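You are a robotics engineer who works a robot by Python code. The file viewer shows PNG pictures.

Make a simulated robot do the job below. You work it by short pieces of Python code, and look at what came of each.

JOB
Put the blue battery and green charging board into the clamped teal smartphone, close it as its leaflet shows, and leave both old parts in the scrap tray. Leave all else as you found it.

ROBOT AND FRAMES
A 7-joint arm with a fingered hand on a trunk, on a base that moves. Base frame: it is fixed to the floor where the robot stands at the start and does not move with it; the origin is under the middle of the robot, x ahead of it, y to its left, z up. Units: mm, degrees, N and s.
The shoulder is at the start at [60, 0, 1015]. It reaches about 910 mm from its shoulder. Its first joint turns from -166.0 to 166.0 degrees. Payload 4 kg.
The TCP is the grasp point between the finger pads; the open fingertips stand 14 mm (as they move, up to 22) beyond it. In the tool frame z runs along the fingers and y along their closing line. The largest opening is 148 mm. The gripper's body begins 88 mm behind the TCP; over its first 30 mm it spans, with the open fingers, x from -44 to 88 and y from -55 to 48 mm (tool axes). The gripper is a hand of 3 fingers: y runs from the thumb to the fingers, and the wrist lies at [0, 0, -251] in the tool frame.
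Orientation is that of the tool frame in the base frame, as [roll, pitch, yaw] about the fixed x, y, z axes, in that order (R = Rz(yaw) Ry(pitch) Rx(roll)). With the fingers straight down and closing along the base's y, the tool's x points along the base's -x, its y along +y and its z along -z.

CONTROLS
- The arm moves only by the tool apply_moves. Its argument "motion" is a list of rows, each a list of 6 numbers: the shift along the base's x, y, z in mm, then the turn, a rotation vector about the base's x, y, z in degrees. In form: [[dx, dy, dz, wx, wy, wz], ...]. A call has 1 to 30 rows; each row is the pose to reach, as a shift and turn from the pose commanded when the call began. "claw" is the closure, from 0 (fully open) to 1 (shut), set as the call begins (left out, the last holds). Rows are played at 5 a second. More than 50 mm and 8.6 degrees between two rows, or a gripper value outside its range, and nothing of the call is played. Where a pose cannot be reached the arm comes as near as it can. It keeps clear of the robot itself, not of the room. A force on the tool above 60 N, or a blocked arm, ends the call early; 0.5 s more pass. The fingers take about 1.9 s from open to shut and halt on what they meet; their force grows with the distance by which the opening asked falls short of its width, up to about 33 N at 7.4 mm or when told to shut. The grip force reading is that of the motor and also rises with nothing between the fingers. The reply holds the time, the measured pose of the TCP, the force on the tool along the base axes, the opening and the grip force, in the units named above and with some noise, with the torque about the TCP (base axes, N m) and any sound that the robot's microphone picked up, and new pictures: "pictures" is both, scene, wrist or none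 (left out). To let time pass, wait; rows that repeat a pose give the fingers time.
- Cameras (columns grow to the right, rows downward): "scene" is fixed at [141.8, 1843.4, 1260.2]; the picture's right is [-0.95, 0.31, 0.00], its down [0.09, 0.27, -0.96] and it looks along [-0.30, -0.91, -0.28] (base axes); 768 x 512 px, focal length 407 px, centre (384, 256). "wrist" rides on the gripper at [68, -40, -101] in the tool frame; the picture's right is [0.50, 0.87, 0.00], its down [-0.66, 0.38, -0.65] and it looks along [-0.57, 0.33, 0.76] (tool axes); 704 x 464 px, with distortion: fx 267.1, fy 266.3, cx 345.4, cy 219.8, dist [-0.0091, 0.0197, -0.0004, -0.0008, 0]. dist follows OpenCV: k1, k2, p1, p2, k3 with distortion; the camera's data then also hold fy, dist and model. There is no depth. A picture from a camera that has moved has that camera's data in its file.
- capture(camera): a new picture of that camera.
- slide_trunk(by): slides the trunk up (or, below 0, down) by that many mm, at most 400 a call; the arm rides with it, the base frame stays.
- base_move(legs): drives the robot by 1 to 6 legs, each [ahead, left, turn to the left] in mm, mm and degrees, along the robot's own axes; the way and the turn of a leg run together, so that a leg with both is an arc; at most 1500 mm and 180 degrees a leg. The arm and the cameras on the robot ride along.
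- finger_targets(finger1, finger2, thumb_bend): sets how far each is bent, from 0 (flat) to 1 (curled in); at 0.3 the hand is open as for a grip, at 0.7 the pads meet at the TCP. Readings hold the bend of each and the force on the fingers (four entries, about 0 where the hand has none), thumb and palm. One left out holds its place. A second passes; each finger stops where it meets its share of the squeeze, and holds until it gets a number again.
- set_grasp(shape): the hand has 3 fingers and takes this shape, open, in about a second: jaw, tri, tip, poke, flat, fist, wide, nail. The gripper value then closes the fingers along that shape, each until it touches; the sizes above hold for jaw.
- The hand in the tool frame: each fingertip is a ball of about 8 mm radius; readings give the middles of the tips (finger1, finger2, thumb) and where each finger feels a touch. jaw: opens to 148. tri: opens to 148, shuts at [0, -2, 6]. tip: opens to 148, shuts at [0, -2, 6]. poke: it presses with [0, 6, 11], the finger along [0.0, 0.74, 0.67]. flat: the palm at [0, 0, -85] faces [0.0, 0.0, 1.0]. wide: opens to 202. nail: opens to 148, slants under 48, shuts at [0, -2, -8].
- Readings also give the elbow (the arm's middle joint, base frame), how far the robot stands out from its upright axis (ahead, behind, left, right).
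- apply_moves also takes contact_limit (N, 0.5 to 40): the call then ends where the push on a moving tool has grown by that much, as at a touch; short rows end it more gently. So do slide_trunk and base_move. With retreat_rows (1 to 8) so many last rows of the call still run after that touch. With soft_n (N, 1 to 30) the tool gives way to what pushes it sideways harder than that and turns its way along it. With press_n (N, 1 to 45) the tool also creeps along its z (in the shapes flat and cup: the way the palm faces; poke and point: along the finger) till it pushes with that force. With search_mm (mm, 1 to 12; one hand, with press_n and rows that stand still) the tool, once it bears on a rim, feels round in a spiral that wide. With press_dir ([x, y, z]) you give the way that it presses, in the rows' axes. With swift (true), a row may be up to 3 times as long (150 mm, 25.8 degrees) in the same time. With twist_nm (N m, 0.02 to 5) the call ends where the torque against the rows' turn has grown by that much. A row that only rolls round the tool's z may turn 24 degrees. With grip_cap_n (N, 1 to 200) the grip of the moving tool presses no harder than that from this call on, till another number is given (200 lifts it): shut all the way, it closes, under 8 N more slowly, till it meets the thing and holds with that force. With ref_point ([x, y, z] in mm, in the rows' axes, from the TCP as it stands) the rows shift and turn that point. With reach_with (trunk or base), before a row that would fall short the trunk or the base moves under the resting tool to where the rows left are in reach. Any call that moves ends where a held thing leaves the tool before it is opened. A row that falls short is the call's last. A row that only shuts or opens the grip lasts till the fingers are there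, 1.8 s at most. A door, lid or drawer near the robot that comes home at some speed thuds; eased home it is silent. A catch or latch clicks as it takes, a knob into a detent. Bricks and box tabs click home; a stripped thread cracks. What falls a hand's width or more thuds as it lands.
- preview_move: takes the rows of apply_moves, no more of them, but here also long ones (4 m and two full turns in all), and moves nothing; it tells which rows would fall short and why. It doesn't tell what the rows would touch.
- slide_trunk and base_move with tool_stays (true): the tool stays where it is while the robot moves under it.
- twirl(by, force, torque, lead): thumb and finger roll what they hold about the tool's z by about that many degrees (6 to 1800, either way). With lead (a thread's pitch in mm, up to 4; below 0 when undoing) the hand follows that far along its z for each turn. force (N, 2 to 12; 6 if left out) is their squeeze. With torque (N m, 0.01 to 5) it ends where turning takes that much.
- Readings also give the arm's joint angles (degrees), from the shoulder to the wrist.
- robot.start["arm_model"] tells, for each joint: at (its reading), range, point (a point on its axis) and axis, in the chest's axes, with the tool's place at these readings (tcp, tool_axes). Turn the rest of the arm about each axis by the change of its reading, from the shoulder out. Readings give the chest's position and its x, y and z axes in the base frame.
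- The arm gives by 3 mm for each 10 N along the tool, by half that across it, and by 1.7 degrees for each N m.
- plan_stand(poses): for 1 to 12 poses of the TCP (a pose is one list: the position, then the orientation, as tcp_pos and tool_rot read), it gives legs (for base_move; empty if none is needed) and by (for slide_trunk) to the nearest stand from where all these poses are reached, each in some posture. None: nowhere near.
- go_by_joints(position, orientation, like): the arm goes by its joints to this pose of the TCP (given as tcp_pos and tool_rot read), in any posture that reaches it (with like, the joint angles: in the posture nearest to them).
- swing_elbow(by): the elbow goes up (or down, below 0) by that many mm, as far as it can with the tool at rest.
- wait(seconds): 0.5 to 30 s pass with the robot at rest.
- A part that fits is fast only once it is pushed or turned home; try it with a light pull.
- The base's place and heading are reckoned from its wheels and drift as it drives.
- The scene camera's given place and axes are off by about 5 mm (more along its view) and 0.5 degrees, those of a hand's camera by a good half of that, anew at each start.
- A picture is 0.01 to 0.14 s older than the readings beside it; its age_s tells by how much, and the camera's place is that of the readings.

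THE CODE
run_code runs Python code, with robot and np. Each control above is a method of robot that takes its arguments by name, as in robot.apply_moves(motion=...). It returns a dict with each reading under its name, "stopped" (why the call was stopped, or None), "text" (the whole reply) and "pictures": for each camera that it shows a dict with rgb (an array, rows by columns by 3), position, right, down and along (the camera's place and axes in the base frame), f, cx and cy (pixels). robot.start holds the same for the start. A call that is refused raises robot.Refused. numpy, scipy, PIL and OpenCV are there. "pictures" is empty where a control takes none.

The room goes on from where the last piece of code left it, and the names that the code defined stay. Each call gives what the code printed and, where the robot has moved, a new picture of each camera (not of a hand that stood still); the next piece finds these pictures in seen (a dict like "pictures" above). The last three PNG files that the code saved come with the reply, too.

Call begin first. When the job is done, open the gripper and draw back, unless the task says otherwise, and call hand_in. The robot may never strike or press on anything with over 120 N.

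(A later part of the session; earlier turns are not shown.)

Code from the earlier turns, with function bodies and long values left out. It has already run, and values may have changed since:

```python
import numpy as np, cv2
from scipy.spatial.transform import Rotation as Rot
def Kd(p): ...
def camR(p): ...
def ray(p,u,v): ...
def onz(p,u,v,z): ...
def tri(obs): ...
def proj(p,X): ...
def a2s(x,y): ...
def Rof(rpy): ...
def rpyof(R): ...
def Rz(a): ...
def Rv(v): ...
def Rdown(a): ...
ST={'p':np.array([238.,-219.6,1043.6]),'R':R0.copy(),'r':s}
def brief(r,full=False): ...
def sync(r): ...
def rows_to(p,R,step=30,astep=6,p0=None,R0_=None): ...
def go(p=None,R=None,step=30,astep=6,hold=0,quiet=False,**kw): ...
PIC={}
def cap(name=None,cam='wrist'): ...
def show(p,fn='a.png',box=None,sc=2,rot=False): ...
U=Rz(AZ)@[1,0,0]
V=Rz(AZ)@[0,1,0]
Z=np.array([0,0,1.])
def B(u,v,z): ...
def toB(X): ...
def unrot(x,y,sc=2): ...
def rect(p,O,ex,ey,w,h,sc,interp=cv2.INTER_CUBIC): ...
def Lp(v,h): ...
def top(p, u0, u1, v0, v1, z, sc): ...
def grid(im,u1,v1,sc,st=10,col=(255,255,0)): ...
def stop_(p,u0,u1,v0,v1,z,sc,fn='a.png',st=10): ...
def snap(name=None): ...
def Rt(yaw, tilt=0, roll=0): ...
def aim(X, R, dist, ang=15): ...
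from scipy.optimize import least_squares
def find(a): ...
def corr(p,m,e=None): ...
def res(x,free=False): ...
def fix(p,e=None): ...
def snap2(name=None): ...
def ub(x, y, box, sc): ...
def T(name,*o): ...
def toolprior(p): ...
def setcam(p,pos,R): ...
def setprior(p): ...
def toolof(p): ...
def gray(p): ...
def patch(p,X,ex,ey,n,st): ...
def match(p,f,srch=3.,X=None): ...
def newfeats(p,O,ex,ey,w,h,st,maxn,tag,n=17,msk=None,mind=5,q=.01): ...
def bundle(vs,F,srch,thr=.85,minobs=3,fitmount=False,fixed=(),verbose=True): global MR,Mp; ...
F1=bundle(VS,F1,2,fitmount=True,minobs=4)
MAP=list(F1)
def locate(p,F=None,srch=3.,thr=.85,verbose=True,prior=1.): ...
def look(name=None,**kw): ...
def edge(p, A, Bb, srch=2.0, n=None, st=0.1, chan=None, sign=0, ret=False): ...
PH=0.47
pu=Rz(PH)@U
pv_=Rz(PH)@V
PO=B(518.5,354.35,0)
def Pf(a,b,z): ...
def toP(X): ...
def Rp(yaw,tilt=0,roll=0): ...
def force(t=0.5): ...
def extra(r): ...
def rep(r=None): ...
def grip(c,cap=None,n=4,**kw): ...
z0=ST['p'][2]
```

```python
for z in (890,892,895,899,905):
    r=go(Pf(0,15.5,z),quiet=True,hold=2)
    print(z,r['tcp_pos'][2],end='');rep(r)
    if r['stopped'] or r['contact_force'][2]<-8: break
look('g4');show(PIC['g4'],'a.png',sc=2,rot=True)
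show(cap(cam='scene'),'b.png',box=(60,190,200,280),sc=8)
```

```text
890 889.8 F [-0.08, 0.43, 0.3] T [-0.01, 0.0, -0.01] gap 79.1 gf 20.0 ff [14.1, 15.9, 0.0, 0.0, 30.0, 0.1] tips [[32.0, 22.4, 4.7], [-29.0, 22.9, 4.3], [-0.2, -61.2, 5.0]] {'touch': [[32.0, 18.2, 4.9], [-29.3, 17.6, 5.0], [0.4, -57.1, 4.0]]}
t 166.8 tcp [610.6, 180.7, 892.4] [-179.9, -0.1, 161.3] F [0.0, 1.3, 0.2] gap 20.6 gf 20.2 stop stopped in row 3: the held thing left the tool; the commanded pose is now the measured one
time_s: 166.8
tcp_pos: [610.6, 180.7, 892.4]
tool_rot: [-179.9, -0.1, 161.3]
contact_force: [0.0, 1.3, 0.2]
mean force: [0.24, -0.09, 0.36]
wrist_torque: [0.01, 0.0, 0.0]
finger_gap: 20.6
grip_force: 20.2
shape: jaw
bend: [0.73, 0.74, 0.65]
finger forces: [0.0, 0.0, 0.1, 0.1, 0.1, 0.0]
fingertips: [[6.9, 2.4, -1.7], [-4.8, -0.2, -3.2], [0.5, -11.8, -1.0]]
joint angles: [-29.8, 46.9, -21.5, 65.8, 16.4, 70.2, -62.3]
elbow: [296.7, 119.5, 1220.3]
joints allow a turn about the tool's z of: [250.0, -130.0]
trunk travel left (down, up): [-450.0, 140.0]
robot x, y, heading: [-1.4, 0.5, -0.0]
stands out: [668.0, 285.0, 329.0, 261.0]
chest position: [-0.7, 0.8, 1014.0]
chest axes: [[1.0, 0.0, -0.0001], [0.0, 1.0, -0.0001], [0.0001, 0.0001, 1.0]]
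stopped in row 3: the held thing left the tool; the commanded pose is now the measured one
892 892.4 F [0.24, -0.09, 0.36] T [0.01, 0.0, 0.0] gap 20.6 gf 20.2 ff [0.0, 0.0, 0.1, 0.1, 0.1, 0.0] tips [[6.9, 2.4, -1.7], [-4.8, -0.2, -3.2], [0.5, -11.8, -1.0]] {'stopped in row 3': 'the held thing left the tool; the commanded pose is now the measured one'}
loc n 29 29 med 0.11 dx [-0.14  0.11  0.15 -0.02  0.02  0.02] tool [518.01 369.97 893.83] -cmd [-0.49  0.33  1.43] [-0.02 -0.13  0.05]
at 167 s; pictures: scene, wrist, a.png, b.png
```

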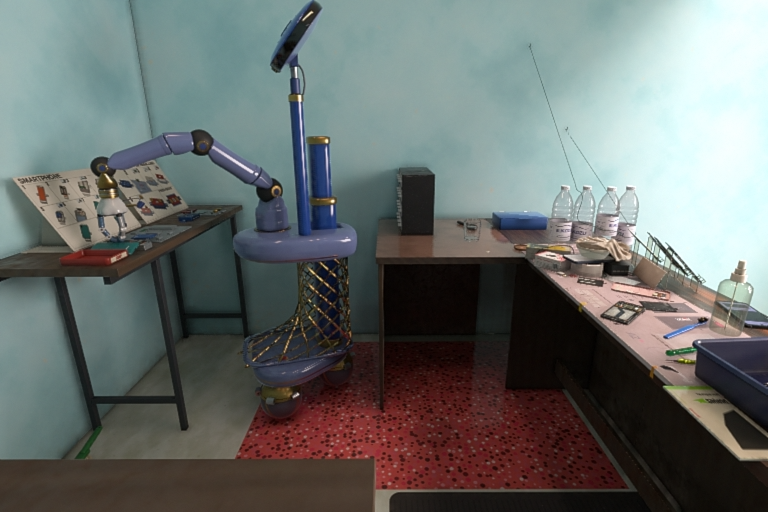

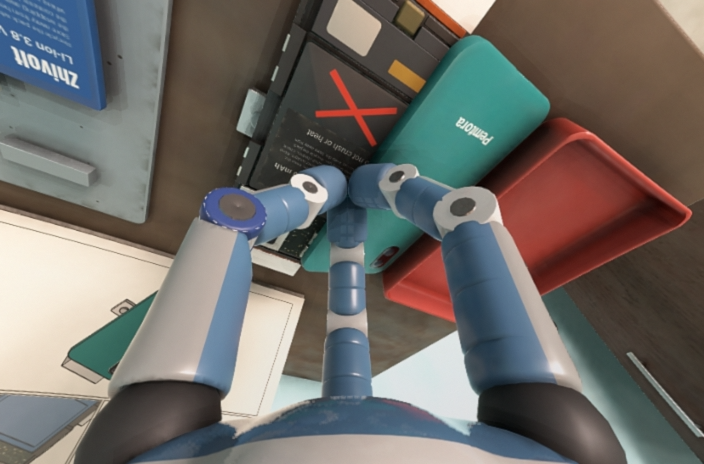

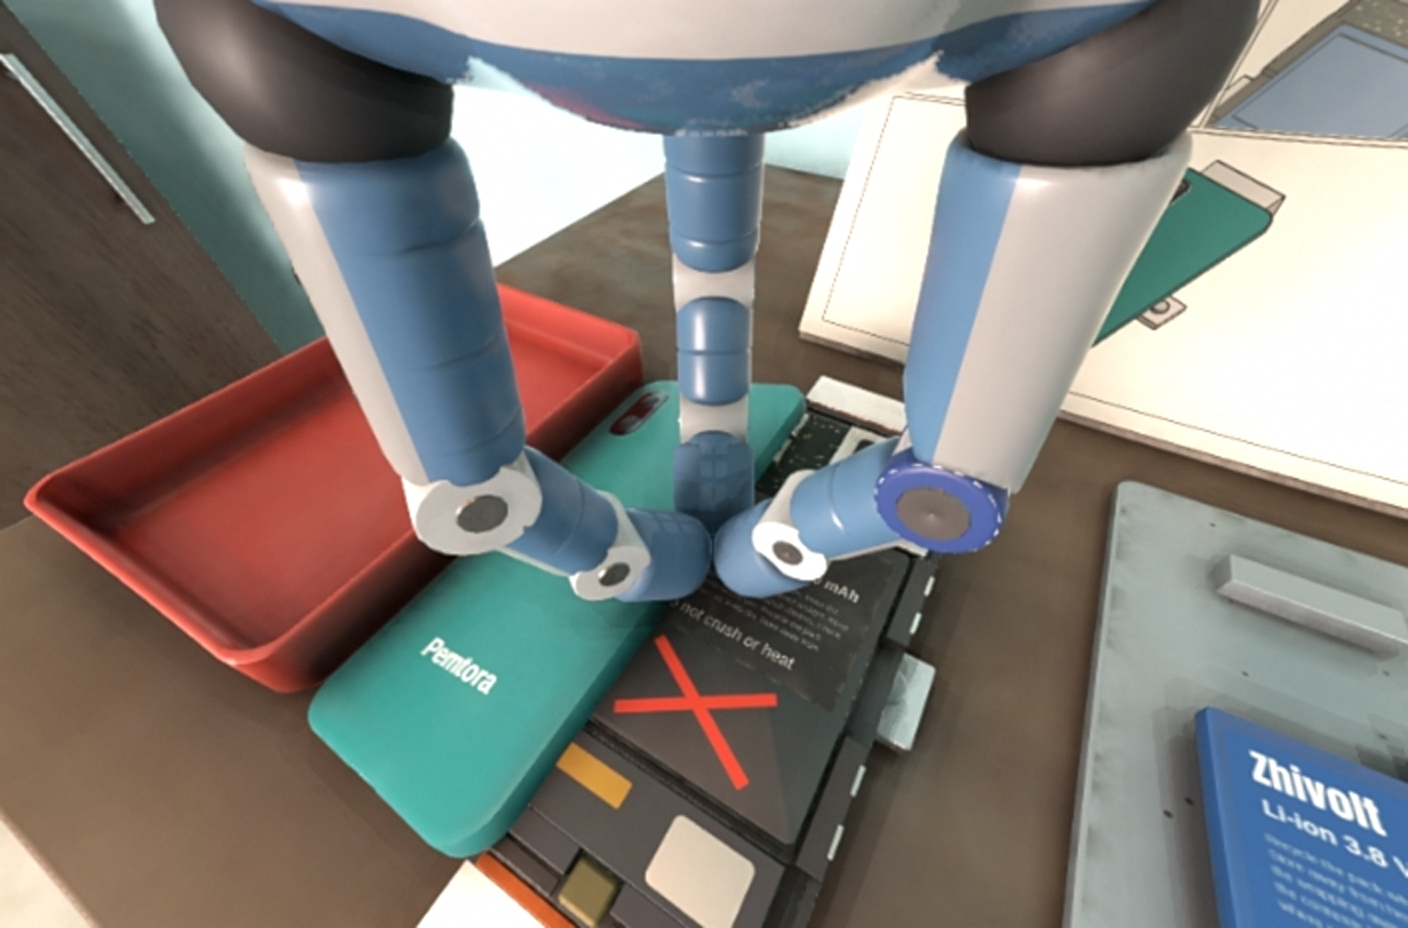

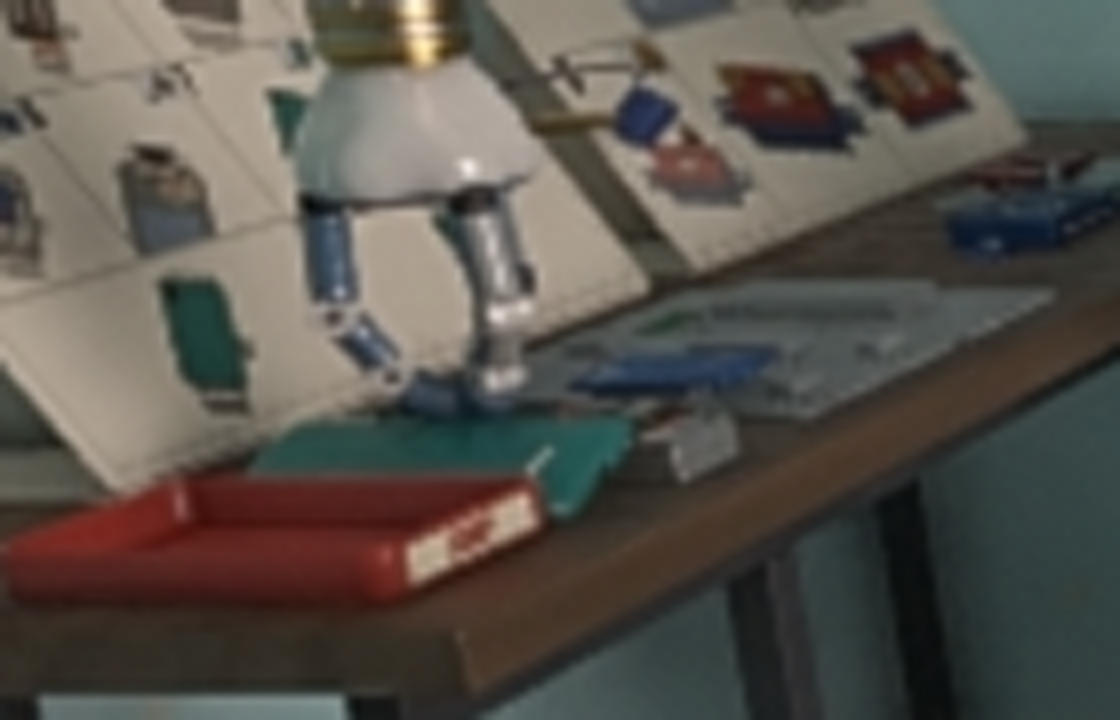

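```python
MAP=[f for f in MAP if f['tag']!='cover']
CLOSED=[f for f in F1 if f['tag']=='cover']
go(ST['p']+Z*45)
grip(0,8)
for i,(X,y,t,ro,d) in enumerate([(B(500,385,868),0,0,0,200),(B(500,385,868),0,-22,0,200),(B(530,375,868),0,18,0,190),(B(520,380,868),60,0,0,190),(B(520,380,868),-50,0,0,190)]):
    R=Rt(y,t,ro);P=aim(X,R,d)
    go(P+Z*15,R,quiet=True)
    r=go(P,R,hold=2)
    if r['stopped']: break
    look('q%d'%i)
go(B(500,360,970),Rt(0))
show(PIC['q1'],'a.png',box=(160,0,540,280),sc=4,rot=True)
stop_(PIC['q2'],420,630,300,470,872,6,'b.png')
show(PIC['q4'],'c.png',box=(160,0,540,280),sc=4,rot=True)
```

```text
t 168.3 tcp [609.2, 180.9, 937.0] [-179.9, -0.1, 161.3] F [-0.6, 0.9, 0.9] gap 0.0 gf 20.0 stop None
 F [0.2, 0.2, 0.07] T [0.0, -0.01, -0.02] gap 148.1 gf 0.0 ff [0.0, 0.0, 0.1, 0.1, 0.0, 0.0] tips [[70.8, 40.0, 6.3], [-71.2, 40.6, 5.6], [0.7, -81.8, 5.8]] {}
t 172.6 tcp [589.5, 205.7, 946.1] [-179.9, 0.1, 131.2] F [-0.5, 1.2, 0.3] gap 148.1 gf 0.0 stop None
loc n 39 37 med 0.12 dx [ 0.01  0.14  0.65 -0.08 -0.03 -0.01] tool [491.2  386.11 947.02] -cmd [-0.88  1.   -0.1 ] [-0.18 -0.11  0.18]
t 175.0 tcp [561.8, 214.2, 938.2] [168.4, 19.0, 129.4] F [-0.5, 0.2, 0.1] gap 148.1 gf 0.1 stop None
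loc n 39 35 med 0.12 dx [ 0.1   0.67  0.14  0.02 -0.02  0.02] tool [461.58 386.25 937.89] -cmd [-1.44  1.14 -0.5 ] [ 0.03 -0.12  0.28]
t 178.5 tcp [627.9, 181.9, 935.6] [-173.8, -10.4, 130.5] F [-0.3, -1.1, 0.0] gap 148.1 gf 0.1 stop None
loc n 35 33 med 0.12 dx [ 0.09 -0.17 -0.73 -0.04  0.01 -0.03] tool [534.44 375.92 934.22] -cmd [-13.84   0.8   -1.57] [-0.14 -5.92  0.08]
t 182.3 tcp [599.8, 193.0, 936.8] [177.2, 5.1, -168.9] F [-0.1, 0.4, 0.4] gap 148.1 gf 0.0 stop None
loc n 5 3 med 0.39 dx [ 0.05  0.06 -0.03 -0.01  0.01  0.02] tool [503.9  377.44 936.91] -cmd [-14.21   0.47  -1.2 ] [ 4.97 -3.07  0.3 ]
t 187.7 tcp [600.3, 199.4, 936.7] [177.0, 5.0, 81.0] F [0.1, 0.0, 0.2] gap 148.1 gf 0.1 stop None
loc n 85 84 med 0.11 dx [ 0.44  0.56 -0.71  0.04 -0.04 -0.  ] tool [502.4  383.88 935.23] -cmd [-15.39   1.07  -2.88] [-4.45 -3.85  0.22]
t 190.6 tcp [576.8, 182.6, 968.9] [177.2, 5.1, 130.9] F [-0.1, 0.1, -0.2] gap 148.1 gf 0.1 stop None
at 191 s; pictures: scene, wrist, a.png, b.png, c.png
```

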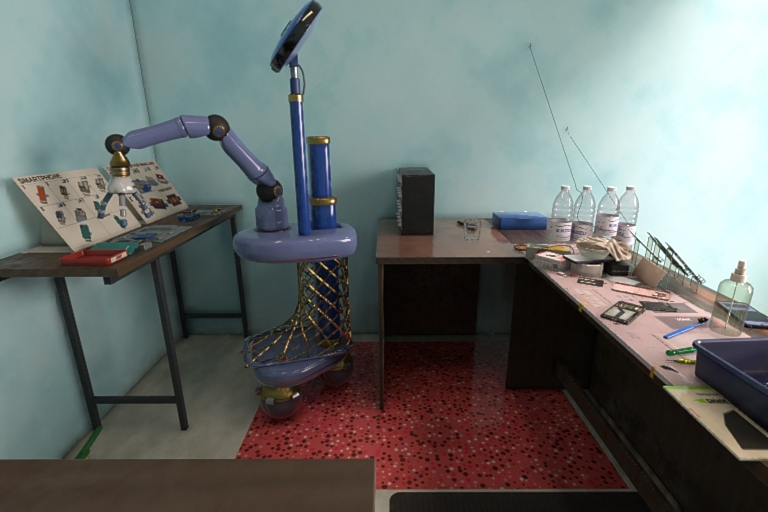

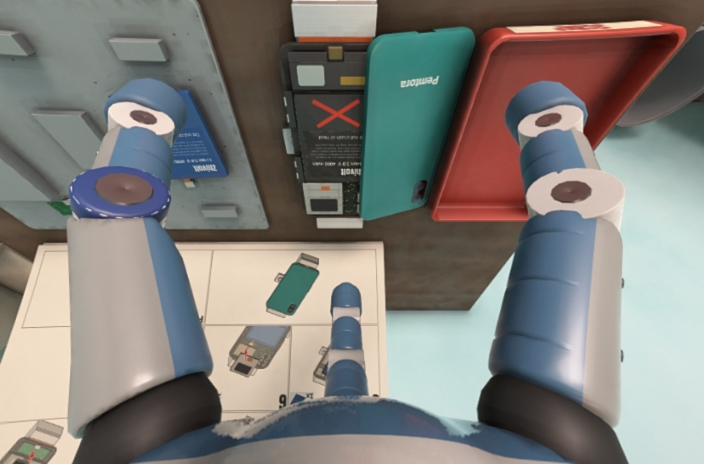

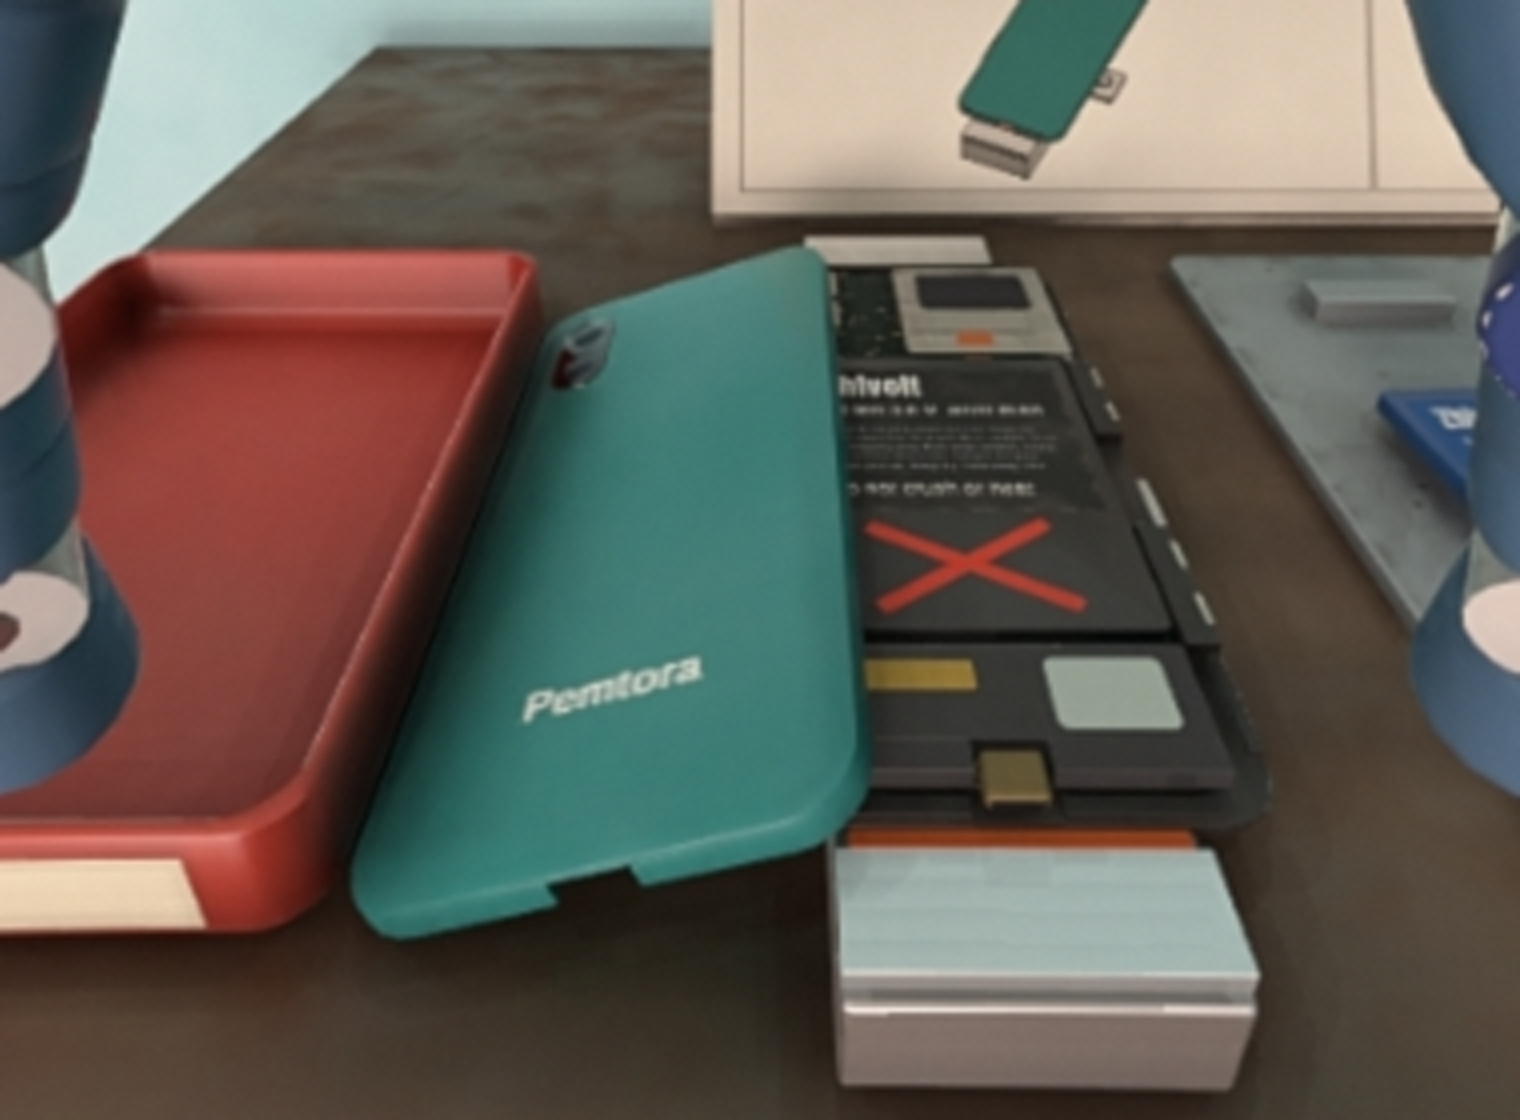

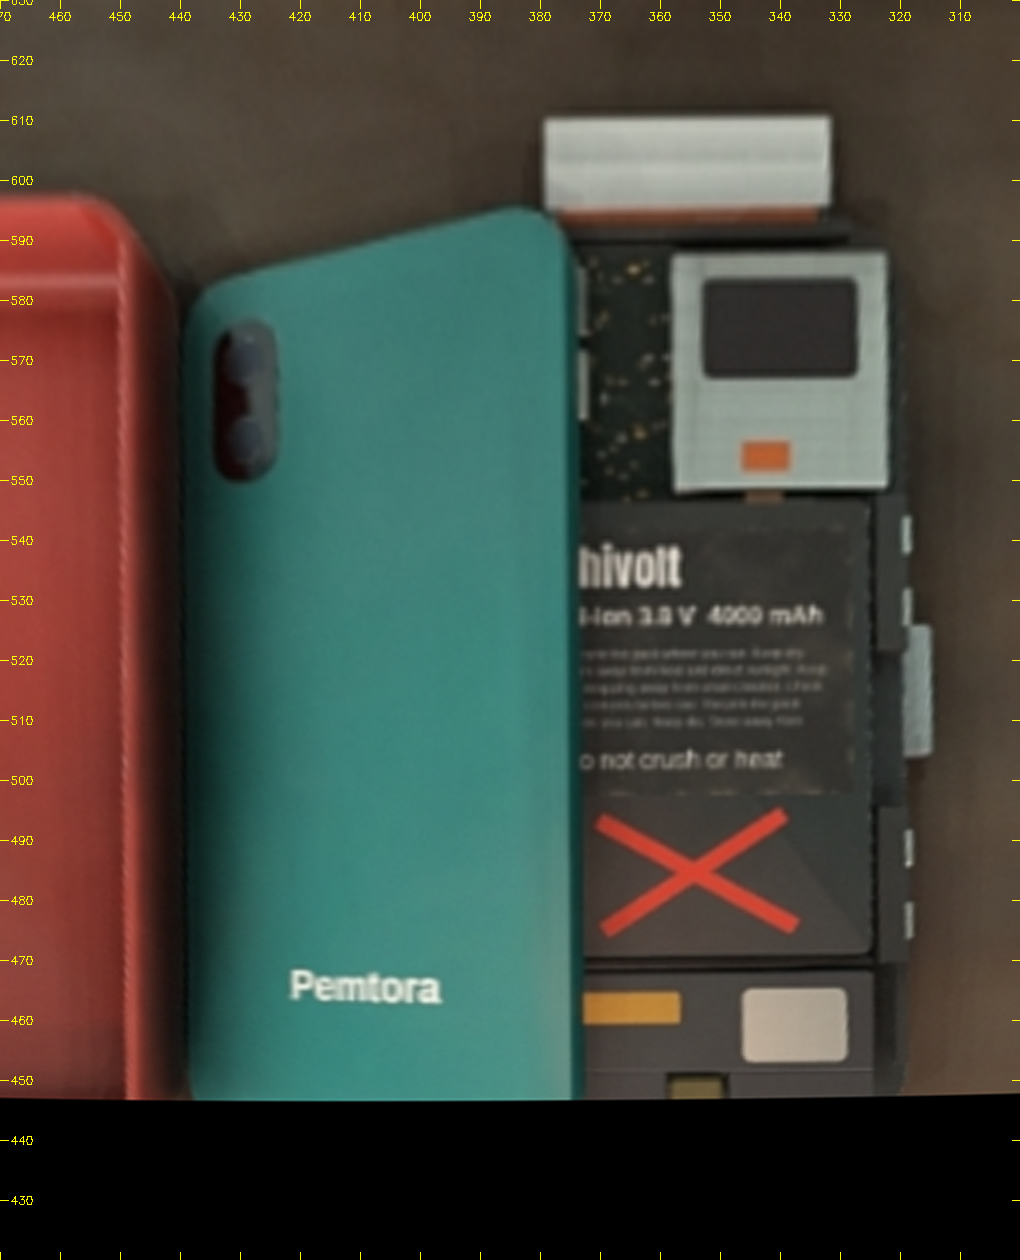

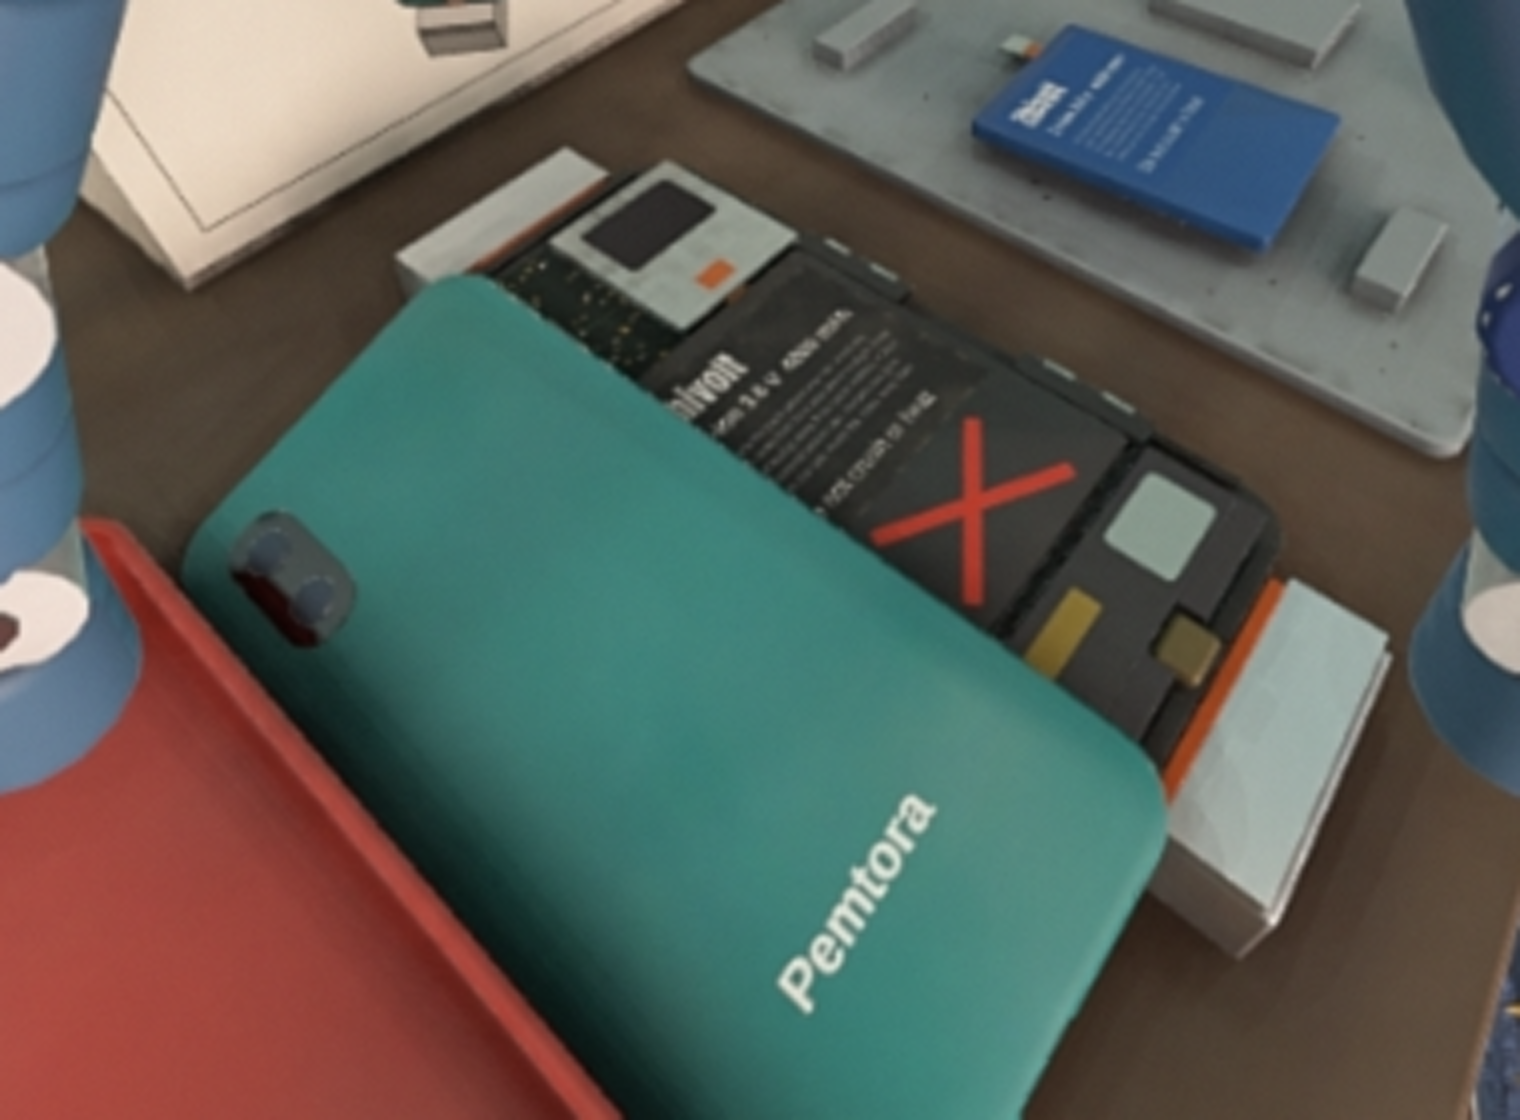

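```python
G={'R':np.eye(3),'t':np.zeros(3)}
def conv(r):
    if 'tcp_pos' in r and not r.get('_c'):
        r['raw']=(np.array(r['tcp_pos']),Rof(r['tool_rot']))
        r['tcp_pos']=(G['R']@np.array(r['tcp_pos'])+G['t']).round(2);r['tool_rot']=rpyof(G['R']@Rof(r['tool_rot'])).round(2);r['_c']=1
    return r
_ex=extra
def extra(r): return {k:v for k,v in _ex(r).items() if k not in('raw','_c')}
def play(rows,**kw):
    rr=[[float(x) for x in np.r_[G['R'].T@np.array(q[:3],float),G['R'].T@np.array(q[3:],float)]] for q in rows]
    r=conv(robot.apply_moves(motion=rr,**kw));ST['r']=r
    short=('short' in r['text'])
    if r['stopped'] or short:
        sync(r);print('!! STOP',r['stopped'],[l for l in r['text'].split('\n') if 'short' in l],toB(r['tcp_pos']));r['stopped']=r['stopped'] or 'short'
    else:
        ST['p']=ST['p']+np.array(rows[-1][:3]);ST['R']=Rv(rows[-1][3:])@ST['R']
        if 'press_n' in kw or 'soft_n' in kw: pass
        elif np.linalg.norm(r['tcp_pos']-ST['p'])>4+.8*np.linalg.norm(r['contact_force']): print('!! off by',r['tcp_pos']-ST['p'])
    if 'heard' in r: print('HEARD',r['heard'])
    return r
def brief(r,full=False):
    print('t',r['time_s'],'P',toP(r['tcp_pos']),'F',r.get('mean force',r['contact_force']),'gap',r['finger_gap'],'gf',r['grip_force'])
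def go(p=None,R=None,step=30,astep=6,hold=0,quiet=False,**kw):
    p=ST['p'].copy() if p is None else np.array(p,float);R=ST['R'].copy() if R is None else R
    while True:
        rows=rows_to(p,R,step,astep)
        last=len(rows)+hold<=30
        rows=rows+[rows[-1]]*hold if last else rows[:min(len(rows)-1,30)]
        r=play(rows,**kw)
        if r['stopped'] or last: break
    if not quiet: brief(r)
    return r
def force(t=0.5):
    r=conv(robot.wait(seconds=t));ST['r']=r;return np.array(r['mean force']),r
def grip(c,cap=None,n=4,quiet=False,**kw):
    if cap: kw['grip_cap_n']=cap
    r=play([[0]*6]*n,claw=c,**kw)
    if not quiet: rep(r)
    return r
def snap(name=None):
    r=conv(robot.wait(seconds=0.5));ST['r']=r
    if 'heard' in r: print('HEARD',r['heard'])
    p=dict(robot.capture(camera='wrist')['pictures']['wrist'])
    p['tcp']=np.array(r['tcp_pos']);p['rot']=r['tool_rot'];p['tips']=np.array(r['fingertips']);p['r']={k:v for k,v in r.items() if k not in('pictures',)}
    p['npos']=G['R']@np.array(p['position'],float)+G['t'];p['nR']=G['R']@camR(p)
    if name: PIC[name]=p
    return p
def snap2(name=None):
    p=snap(name);p['cp']=ST['p'].copy();p['cR']=ST['R'].copy();return setprior(p)
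f_,r=force();sync(r)
go(B(480,130,985),Rt(0))
r=robot.base_move(legs=[[75,217,0]]);print(r['text']);sync(conv(r))
```

```text
t 193.1 P [ -40.46 -223.9   983.9 ] F [-0.2, -0.4, -0.6] gap 148.1 gf 0.1
time_s: 195.2
tcp_pos: [571.8, 186.8, 986.1]
tool_rot: [179.9, 0.2, 131.0]
contact_force: [0.3, 0.5, 0.6]
wrist_torque: [0.01, 0.01, -0.01]
finger_gap: 148.1
grip_force: 0.1
shape: jaw
bend: [0.3, 0.3, 0.3]
finger forces: [0.1, 0.0, 0.0, 0.0, 0.1, 0.0]
fingertips: [[70.8, 40.0, 6.3], [-71.2, 40.6, 5.6], [0.7, -81.8, 5.8]]
joint angles: [-25.4, 18.5, -36.7, 97.7, 11.9, 67.6, -55.2]
elbow: [268.1, 257.3, 1325.8]
trunk travel left (down, up): [-451.0, 139.0]
robot x, y, heading: [74.5, 221.4, 0.4]
stands out: [585.0, 340.0, 329.0, 328.0]
chest position: [75.2, 218.7, 1015.4]
chest axes: [[1.0, 0.003, 0.0], [-0.003, 1.0, 0.0001], [0.0, -0.0001, 1.0]]
at 195 s; pictures: scene, wrist
```

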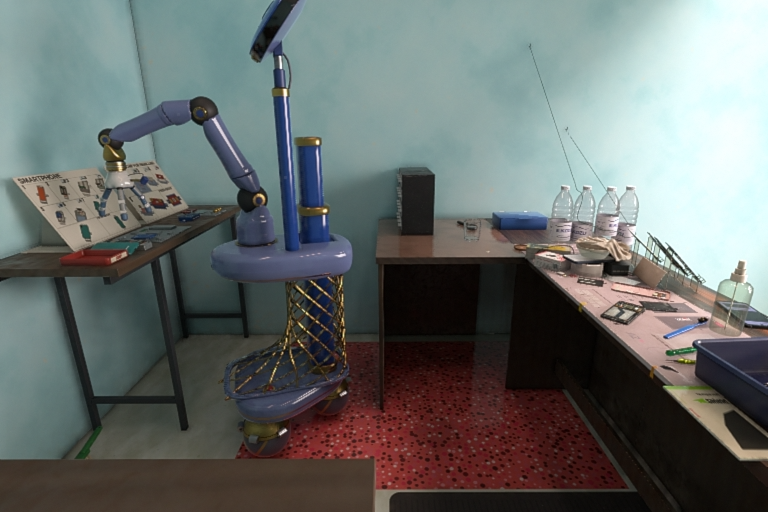

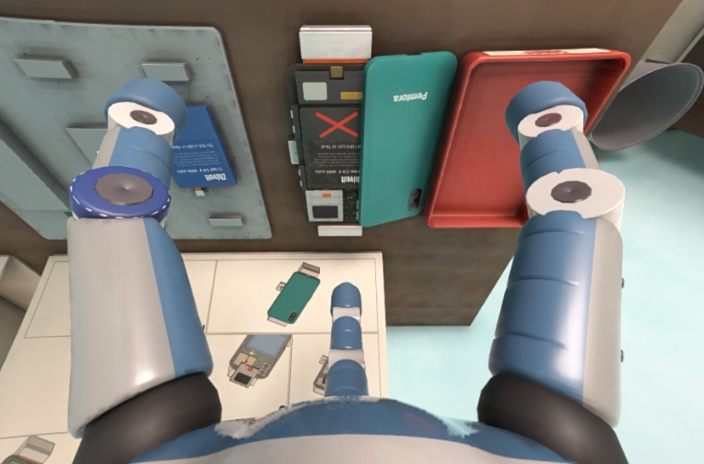

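```python
RG=[]
for X,y,t in [(B(520,280,860),0,0),(B(520,200,860),20,0),(B(520,120,860),0,5),(B(530,200,860),-30,0),(B(520,290,860),-45,0),(B(520,300,860),-10,10)]:
    R=Rt(y,t);go(aim(X,R,215),R,hold=2,quiet=True)
    RG.append(look(srch=8,prior=.02))
def regG(ps):
    pr=[toolprior(p) for p in ps];c=np.mean([t for t,_ in pr],0)
    def rs(x):
        R=Rv(x[3:]);return np.concatenate([np.r_[(R@(t-c)+c+x[:3]-p['t'])/.45,Rot.from_matrix(R@Rr@p['R'].T).as_rotvec(degrees=True)/.07] for p,(t,Rr) in zip(ps,pr)]+[x[3:5]/.02])
    s_=least_squares(rs,np.zeros(6));x=s_.x;R=Rv(x[3:]);print('dG',x,'rms',s_.fun.std())
    return R,c+x[:3]-R@c
Rg,tg=regG(RG)
G['t']=Rg@G['t']+tg;G['R']=Rg@G['R'];ST['p']=Rg@ST['p']+tg;ST['R']=Rg@ST['R']
go(B(510,300,950),Rt(0),hold=2);look()
```

```text
loc n 135 121 med 0.13 dx [-0.05 -1.45  0.31 -0.06  0.1   0.03] tool [505.41 278.51 950.86] -cmd [-0.15 -1.61 -1.76] [-0.01 -0.11 -0.01]
loc n 152 145 med 0.13 dx [ 0.06 -1.62 -0.69 -0.09 -0.03  0.05] tool [506.09 192.48 951.77] -cmd [-0.3  -2.69 -0.86] [-0.18 -0.04 -0.16]
loc n 126 116 med 0.14 dx [ 0.29 -1.83 -0.39 -0.12 -0.03  0.02] tool [514.33 116.55 952.62] -cmd [ 0.64 -3.57 -0.92] [-0.1   0.28 -0.07]
loc n 138 131 med 0.1 dx [-0.04 -1.98 -0.28 -0.04 -0.05  0.01] tool [517.38 204.3  950.06] -cmd [-0.17 -3.02 -2.57] [ 0.01 -0.08 -0.11]
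loc n 134 128 med 0.12 dx [-0.46 -1.67 -0.38  0.04 -0.01  0.02] tool [510.26 298.06 949.94] -cmd [ 0.38 -2.23 -2.69] [ 0.09 -0.1  -0.06]
loc n 124 121 med 0.1 dx [-0.19 -1.22 -0.2   0.06  0.04 -0.03] tool [521.5  298.03 951.92] -cmd [-0.36 -1.76 -1.81] [ 0.01  0.23 -0.02]
dG [-0.07 -1.67 -0.27 -0.01  0.    0.03] rms 0.6667288842286829
t 208.1 P [ -9.82 -54.45 949.41] F [-0.07, -0.04, -0.55] gap 148.1 gf 0.0
loc n 134 123 med 0.12 dx [-0.21  0.13  0.34 -0.    0.07  0.05] tool [509.49 299.76 949.33] -cmd [-0.51 -0.24 -0.67] [ 0.15  0.12 -0.07]
at 209 s; pictures: scene, wrist
```

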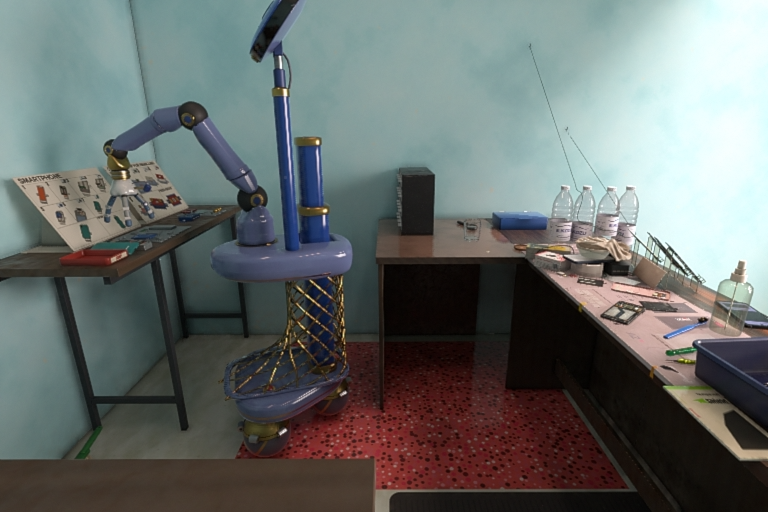

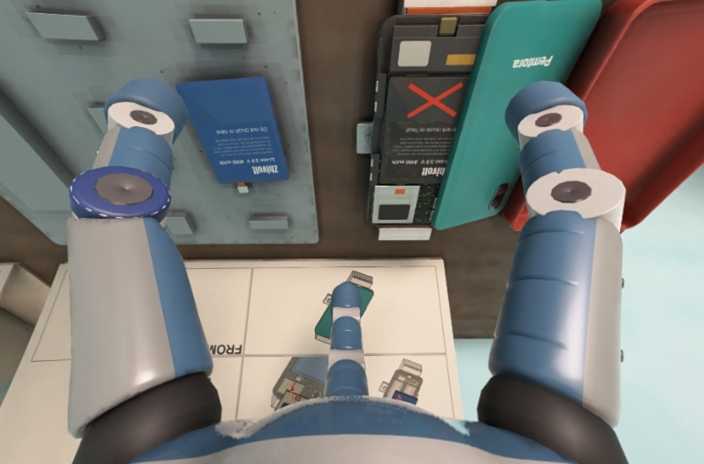

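```python
def tipsw(P,R,r=82): return np.array([P+R@np.array(t) for t in([r*.866,r/2,6],[-r*.866,r/2,6],[0,-r,6])])
def view(name,X,y,t,ro,d,ang=15,zmin=898,**kw):
    R=Rt(y,t,ro);P=aim(X,R,d,ang);lo=tipsw(P,R)[:,2].min()
    if lo<zmin: P=aim(X,R,d+(zmin-lo)/(-(R@[-.5,.3,.8])[2])*1.05,ang)
    assert tipsw(P,R)[:,2].min()>zmin-4
    if Rot.from_matrix(R@ST['R'].T).magnitude()>.15 or np.linalg.norm(P-ST['p'])>60:
        go(ST['p']+Z*10,quiet=True);go(P+Z*10,R,quiet=True)
    go(P,R,hold=2,quiet=True);return look(name,**kw)
PV=[]
for i,a in enumerate([(B(480,355,872),0,0,0,150),(B(560,355,872),0,0,0,150),(B(470,370,872),0,-25,0,160),(B(480,345,872),-60,0,0,150),(B(560,345,872),-60,0,0,150),(B(520,365,872),-95,0,0,160),(B(560,345,872),50,-10,0,150),(B(470,345,872),50,-10,0,150),(B(520,335,872),90,-25,0,160)]):
    PV.append(view('s%d'%i,*a,ang=18))
go(B(500,340,950),Rt(30))
show(PIC['s2'],'a.png',box=(160,0,540,280),sc=4,rot=True)
show(PIC['s8'],'b.png',box=(160,0,540,280),sc=4,rot=True)
show(PIC['s6'],'c.png',box=(160,0,540,280),sc=4,rot=True)
```

```text
loc n 37 32 med 0.12 dx [-0.41  0.18  0.93 -0.02  0.11  0.  ] tool [501.13 354.97 907.87] -cmd [ 0.15 -0.14 -1.45] [ 0.12  0.11 -0.06]
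loc n 60 55 med 0.11 dx [ 0.15  0.07  0.67 -0.01  0.04 -0.  ] tool [580.92 355.25 908.53] -cmd [-0.06  0.14 -0.78] [ 0.11  0.16 -0.1 ]
loc n 46 40 med 0.12 dx [-0.31  0.63 -0.65  0.05 -0.01 -0.03] tool [465.65 368.96 920.18] -cmd [-0.18 -1.15 -1.23] [-0.01  0.22  0.05]
loc n 78 77 med 0.14 dx [ 0.17 -0.01  0.35  0.01 -0.06 -0.06] tool [489.96 326.64 908.54] -cmd [-0.62 -0.24 -0.78] [ 0.22 -0.16  0.05]
loc n 112 106 med 0.09 dx [ 0.08 -0.15  0.32  0.   -0.02 -0.03] tool [570.37 327.2  908.48] -cmd [-0.21  0.31 -0.84] [0.17 0.   0.05]
loc n 58 55 med 0.12 dx [ 0.23 -0.55  1.14 -0.07 -0.02 -0.04] tool [518.65 346.6  917.35] -cmd [ 0.04 -1.34 -1.19] [0.29 0.11 0.13]
loc n 3 2 med 0.27 dx [-0.05 -0.02  0.   -0.01  0.01  0.01] tool [567.68 355.92 911.48] -cmd [-1.35 -0.02 -0.92] [ 0.02  0.18 -0.15]
loc n 25 18 med 0.17 dx [ 0.27 -0.66  0.27 -0.09  0.07  0.04] tool [478.65 355.57 912.2 ] -cmd [-0.38 -0.36 -0.2 ] [-0.06  0.21 -0.13]
loc n 0 0 med None dx [0. 0. 0. 0. 0. 0.] tool [519.26 328.88 920.77] -cmd [-0.63 -1.96 -0.64] [-0.1   0.04 -0.  ]
t 245.5 P [-19.59 -13.73 949.51] F [-0.5, -0.6, 0.1] gap 148.1 gf 0.0
at 246 s; pictures: scene, wrist, a.png, b.png, c.png
```

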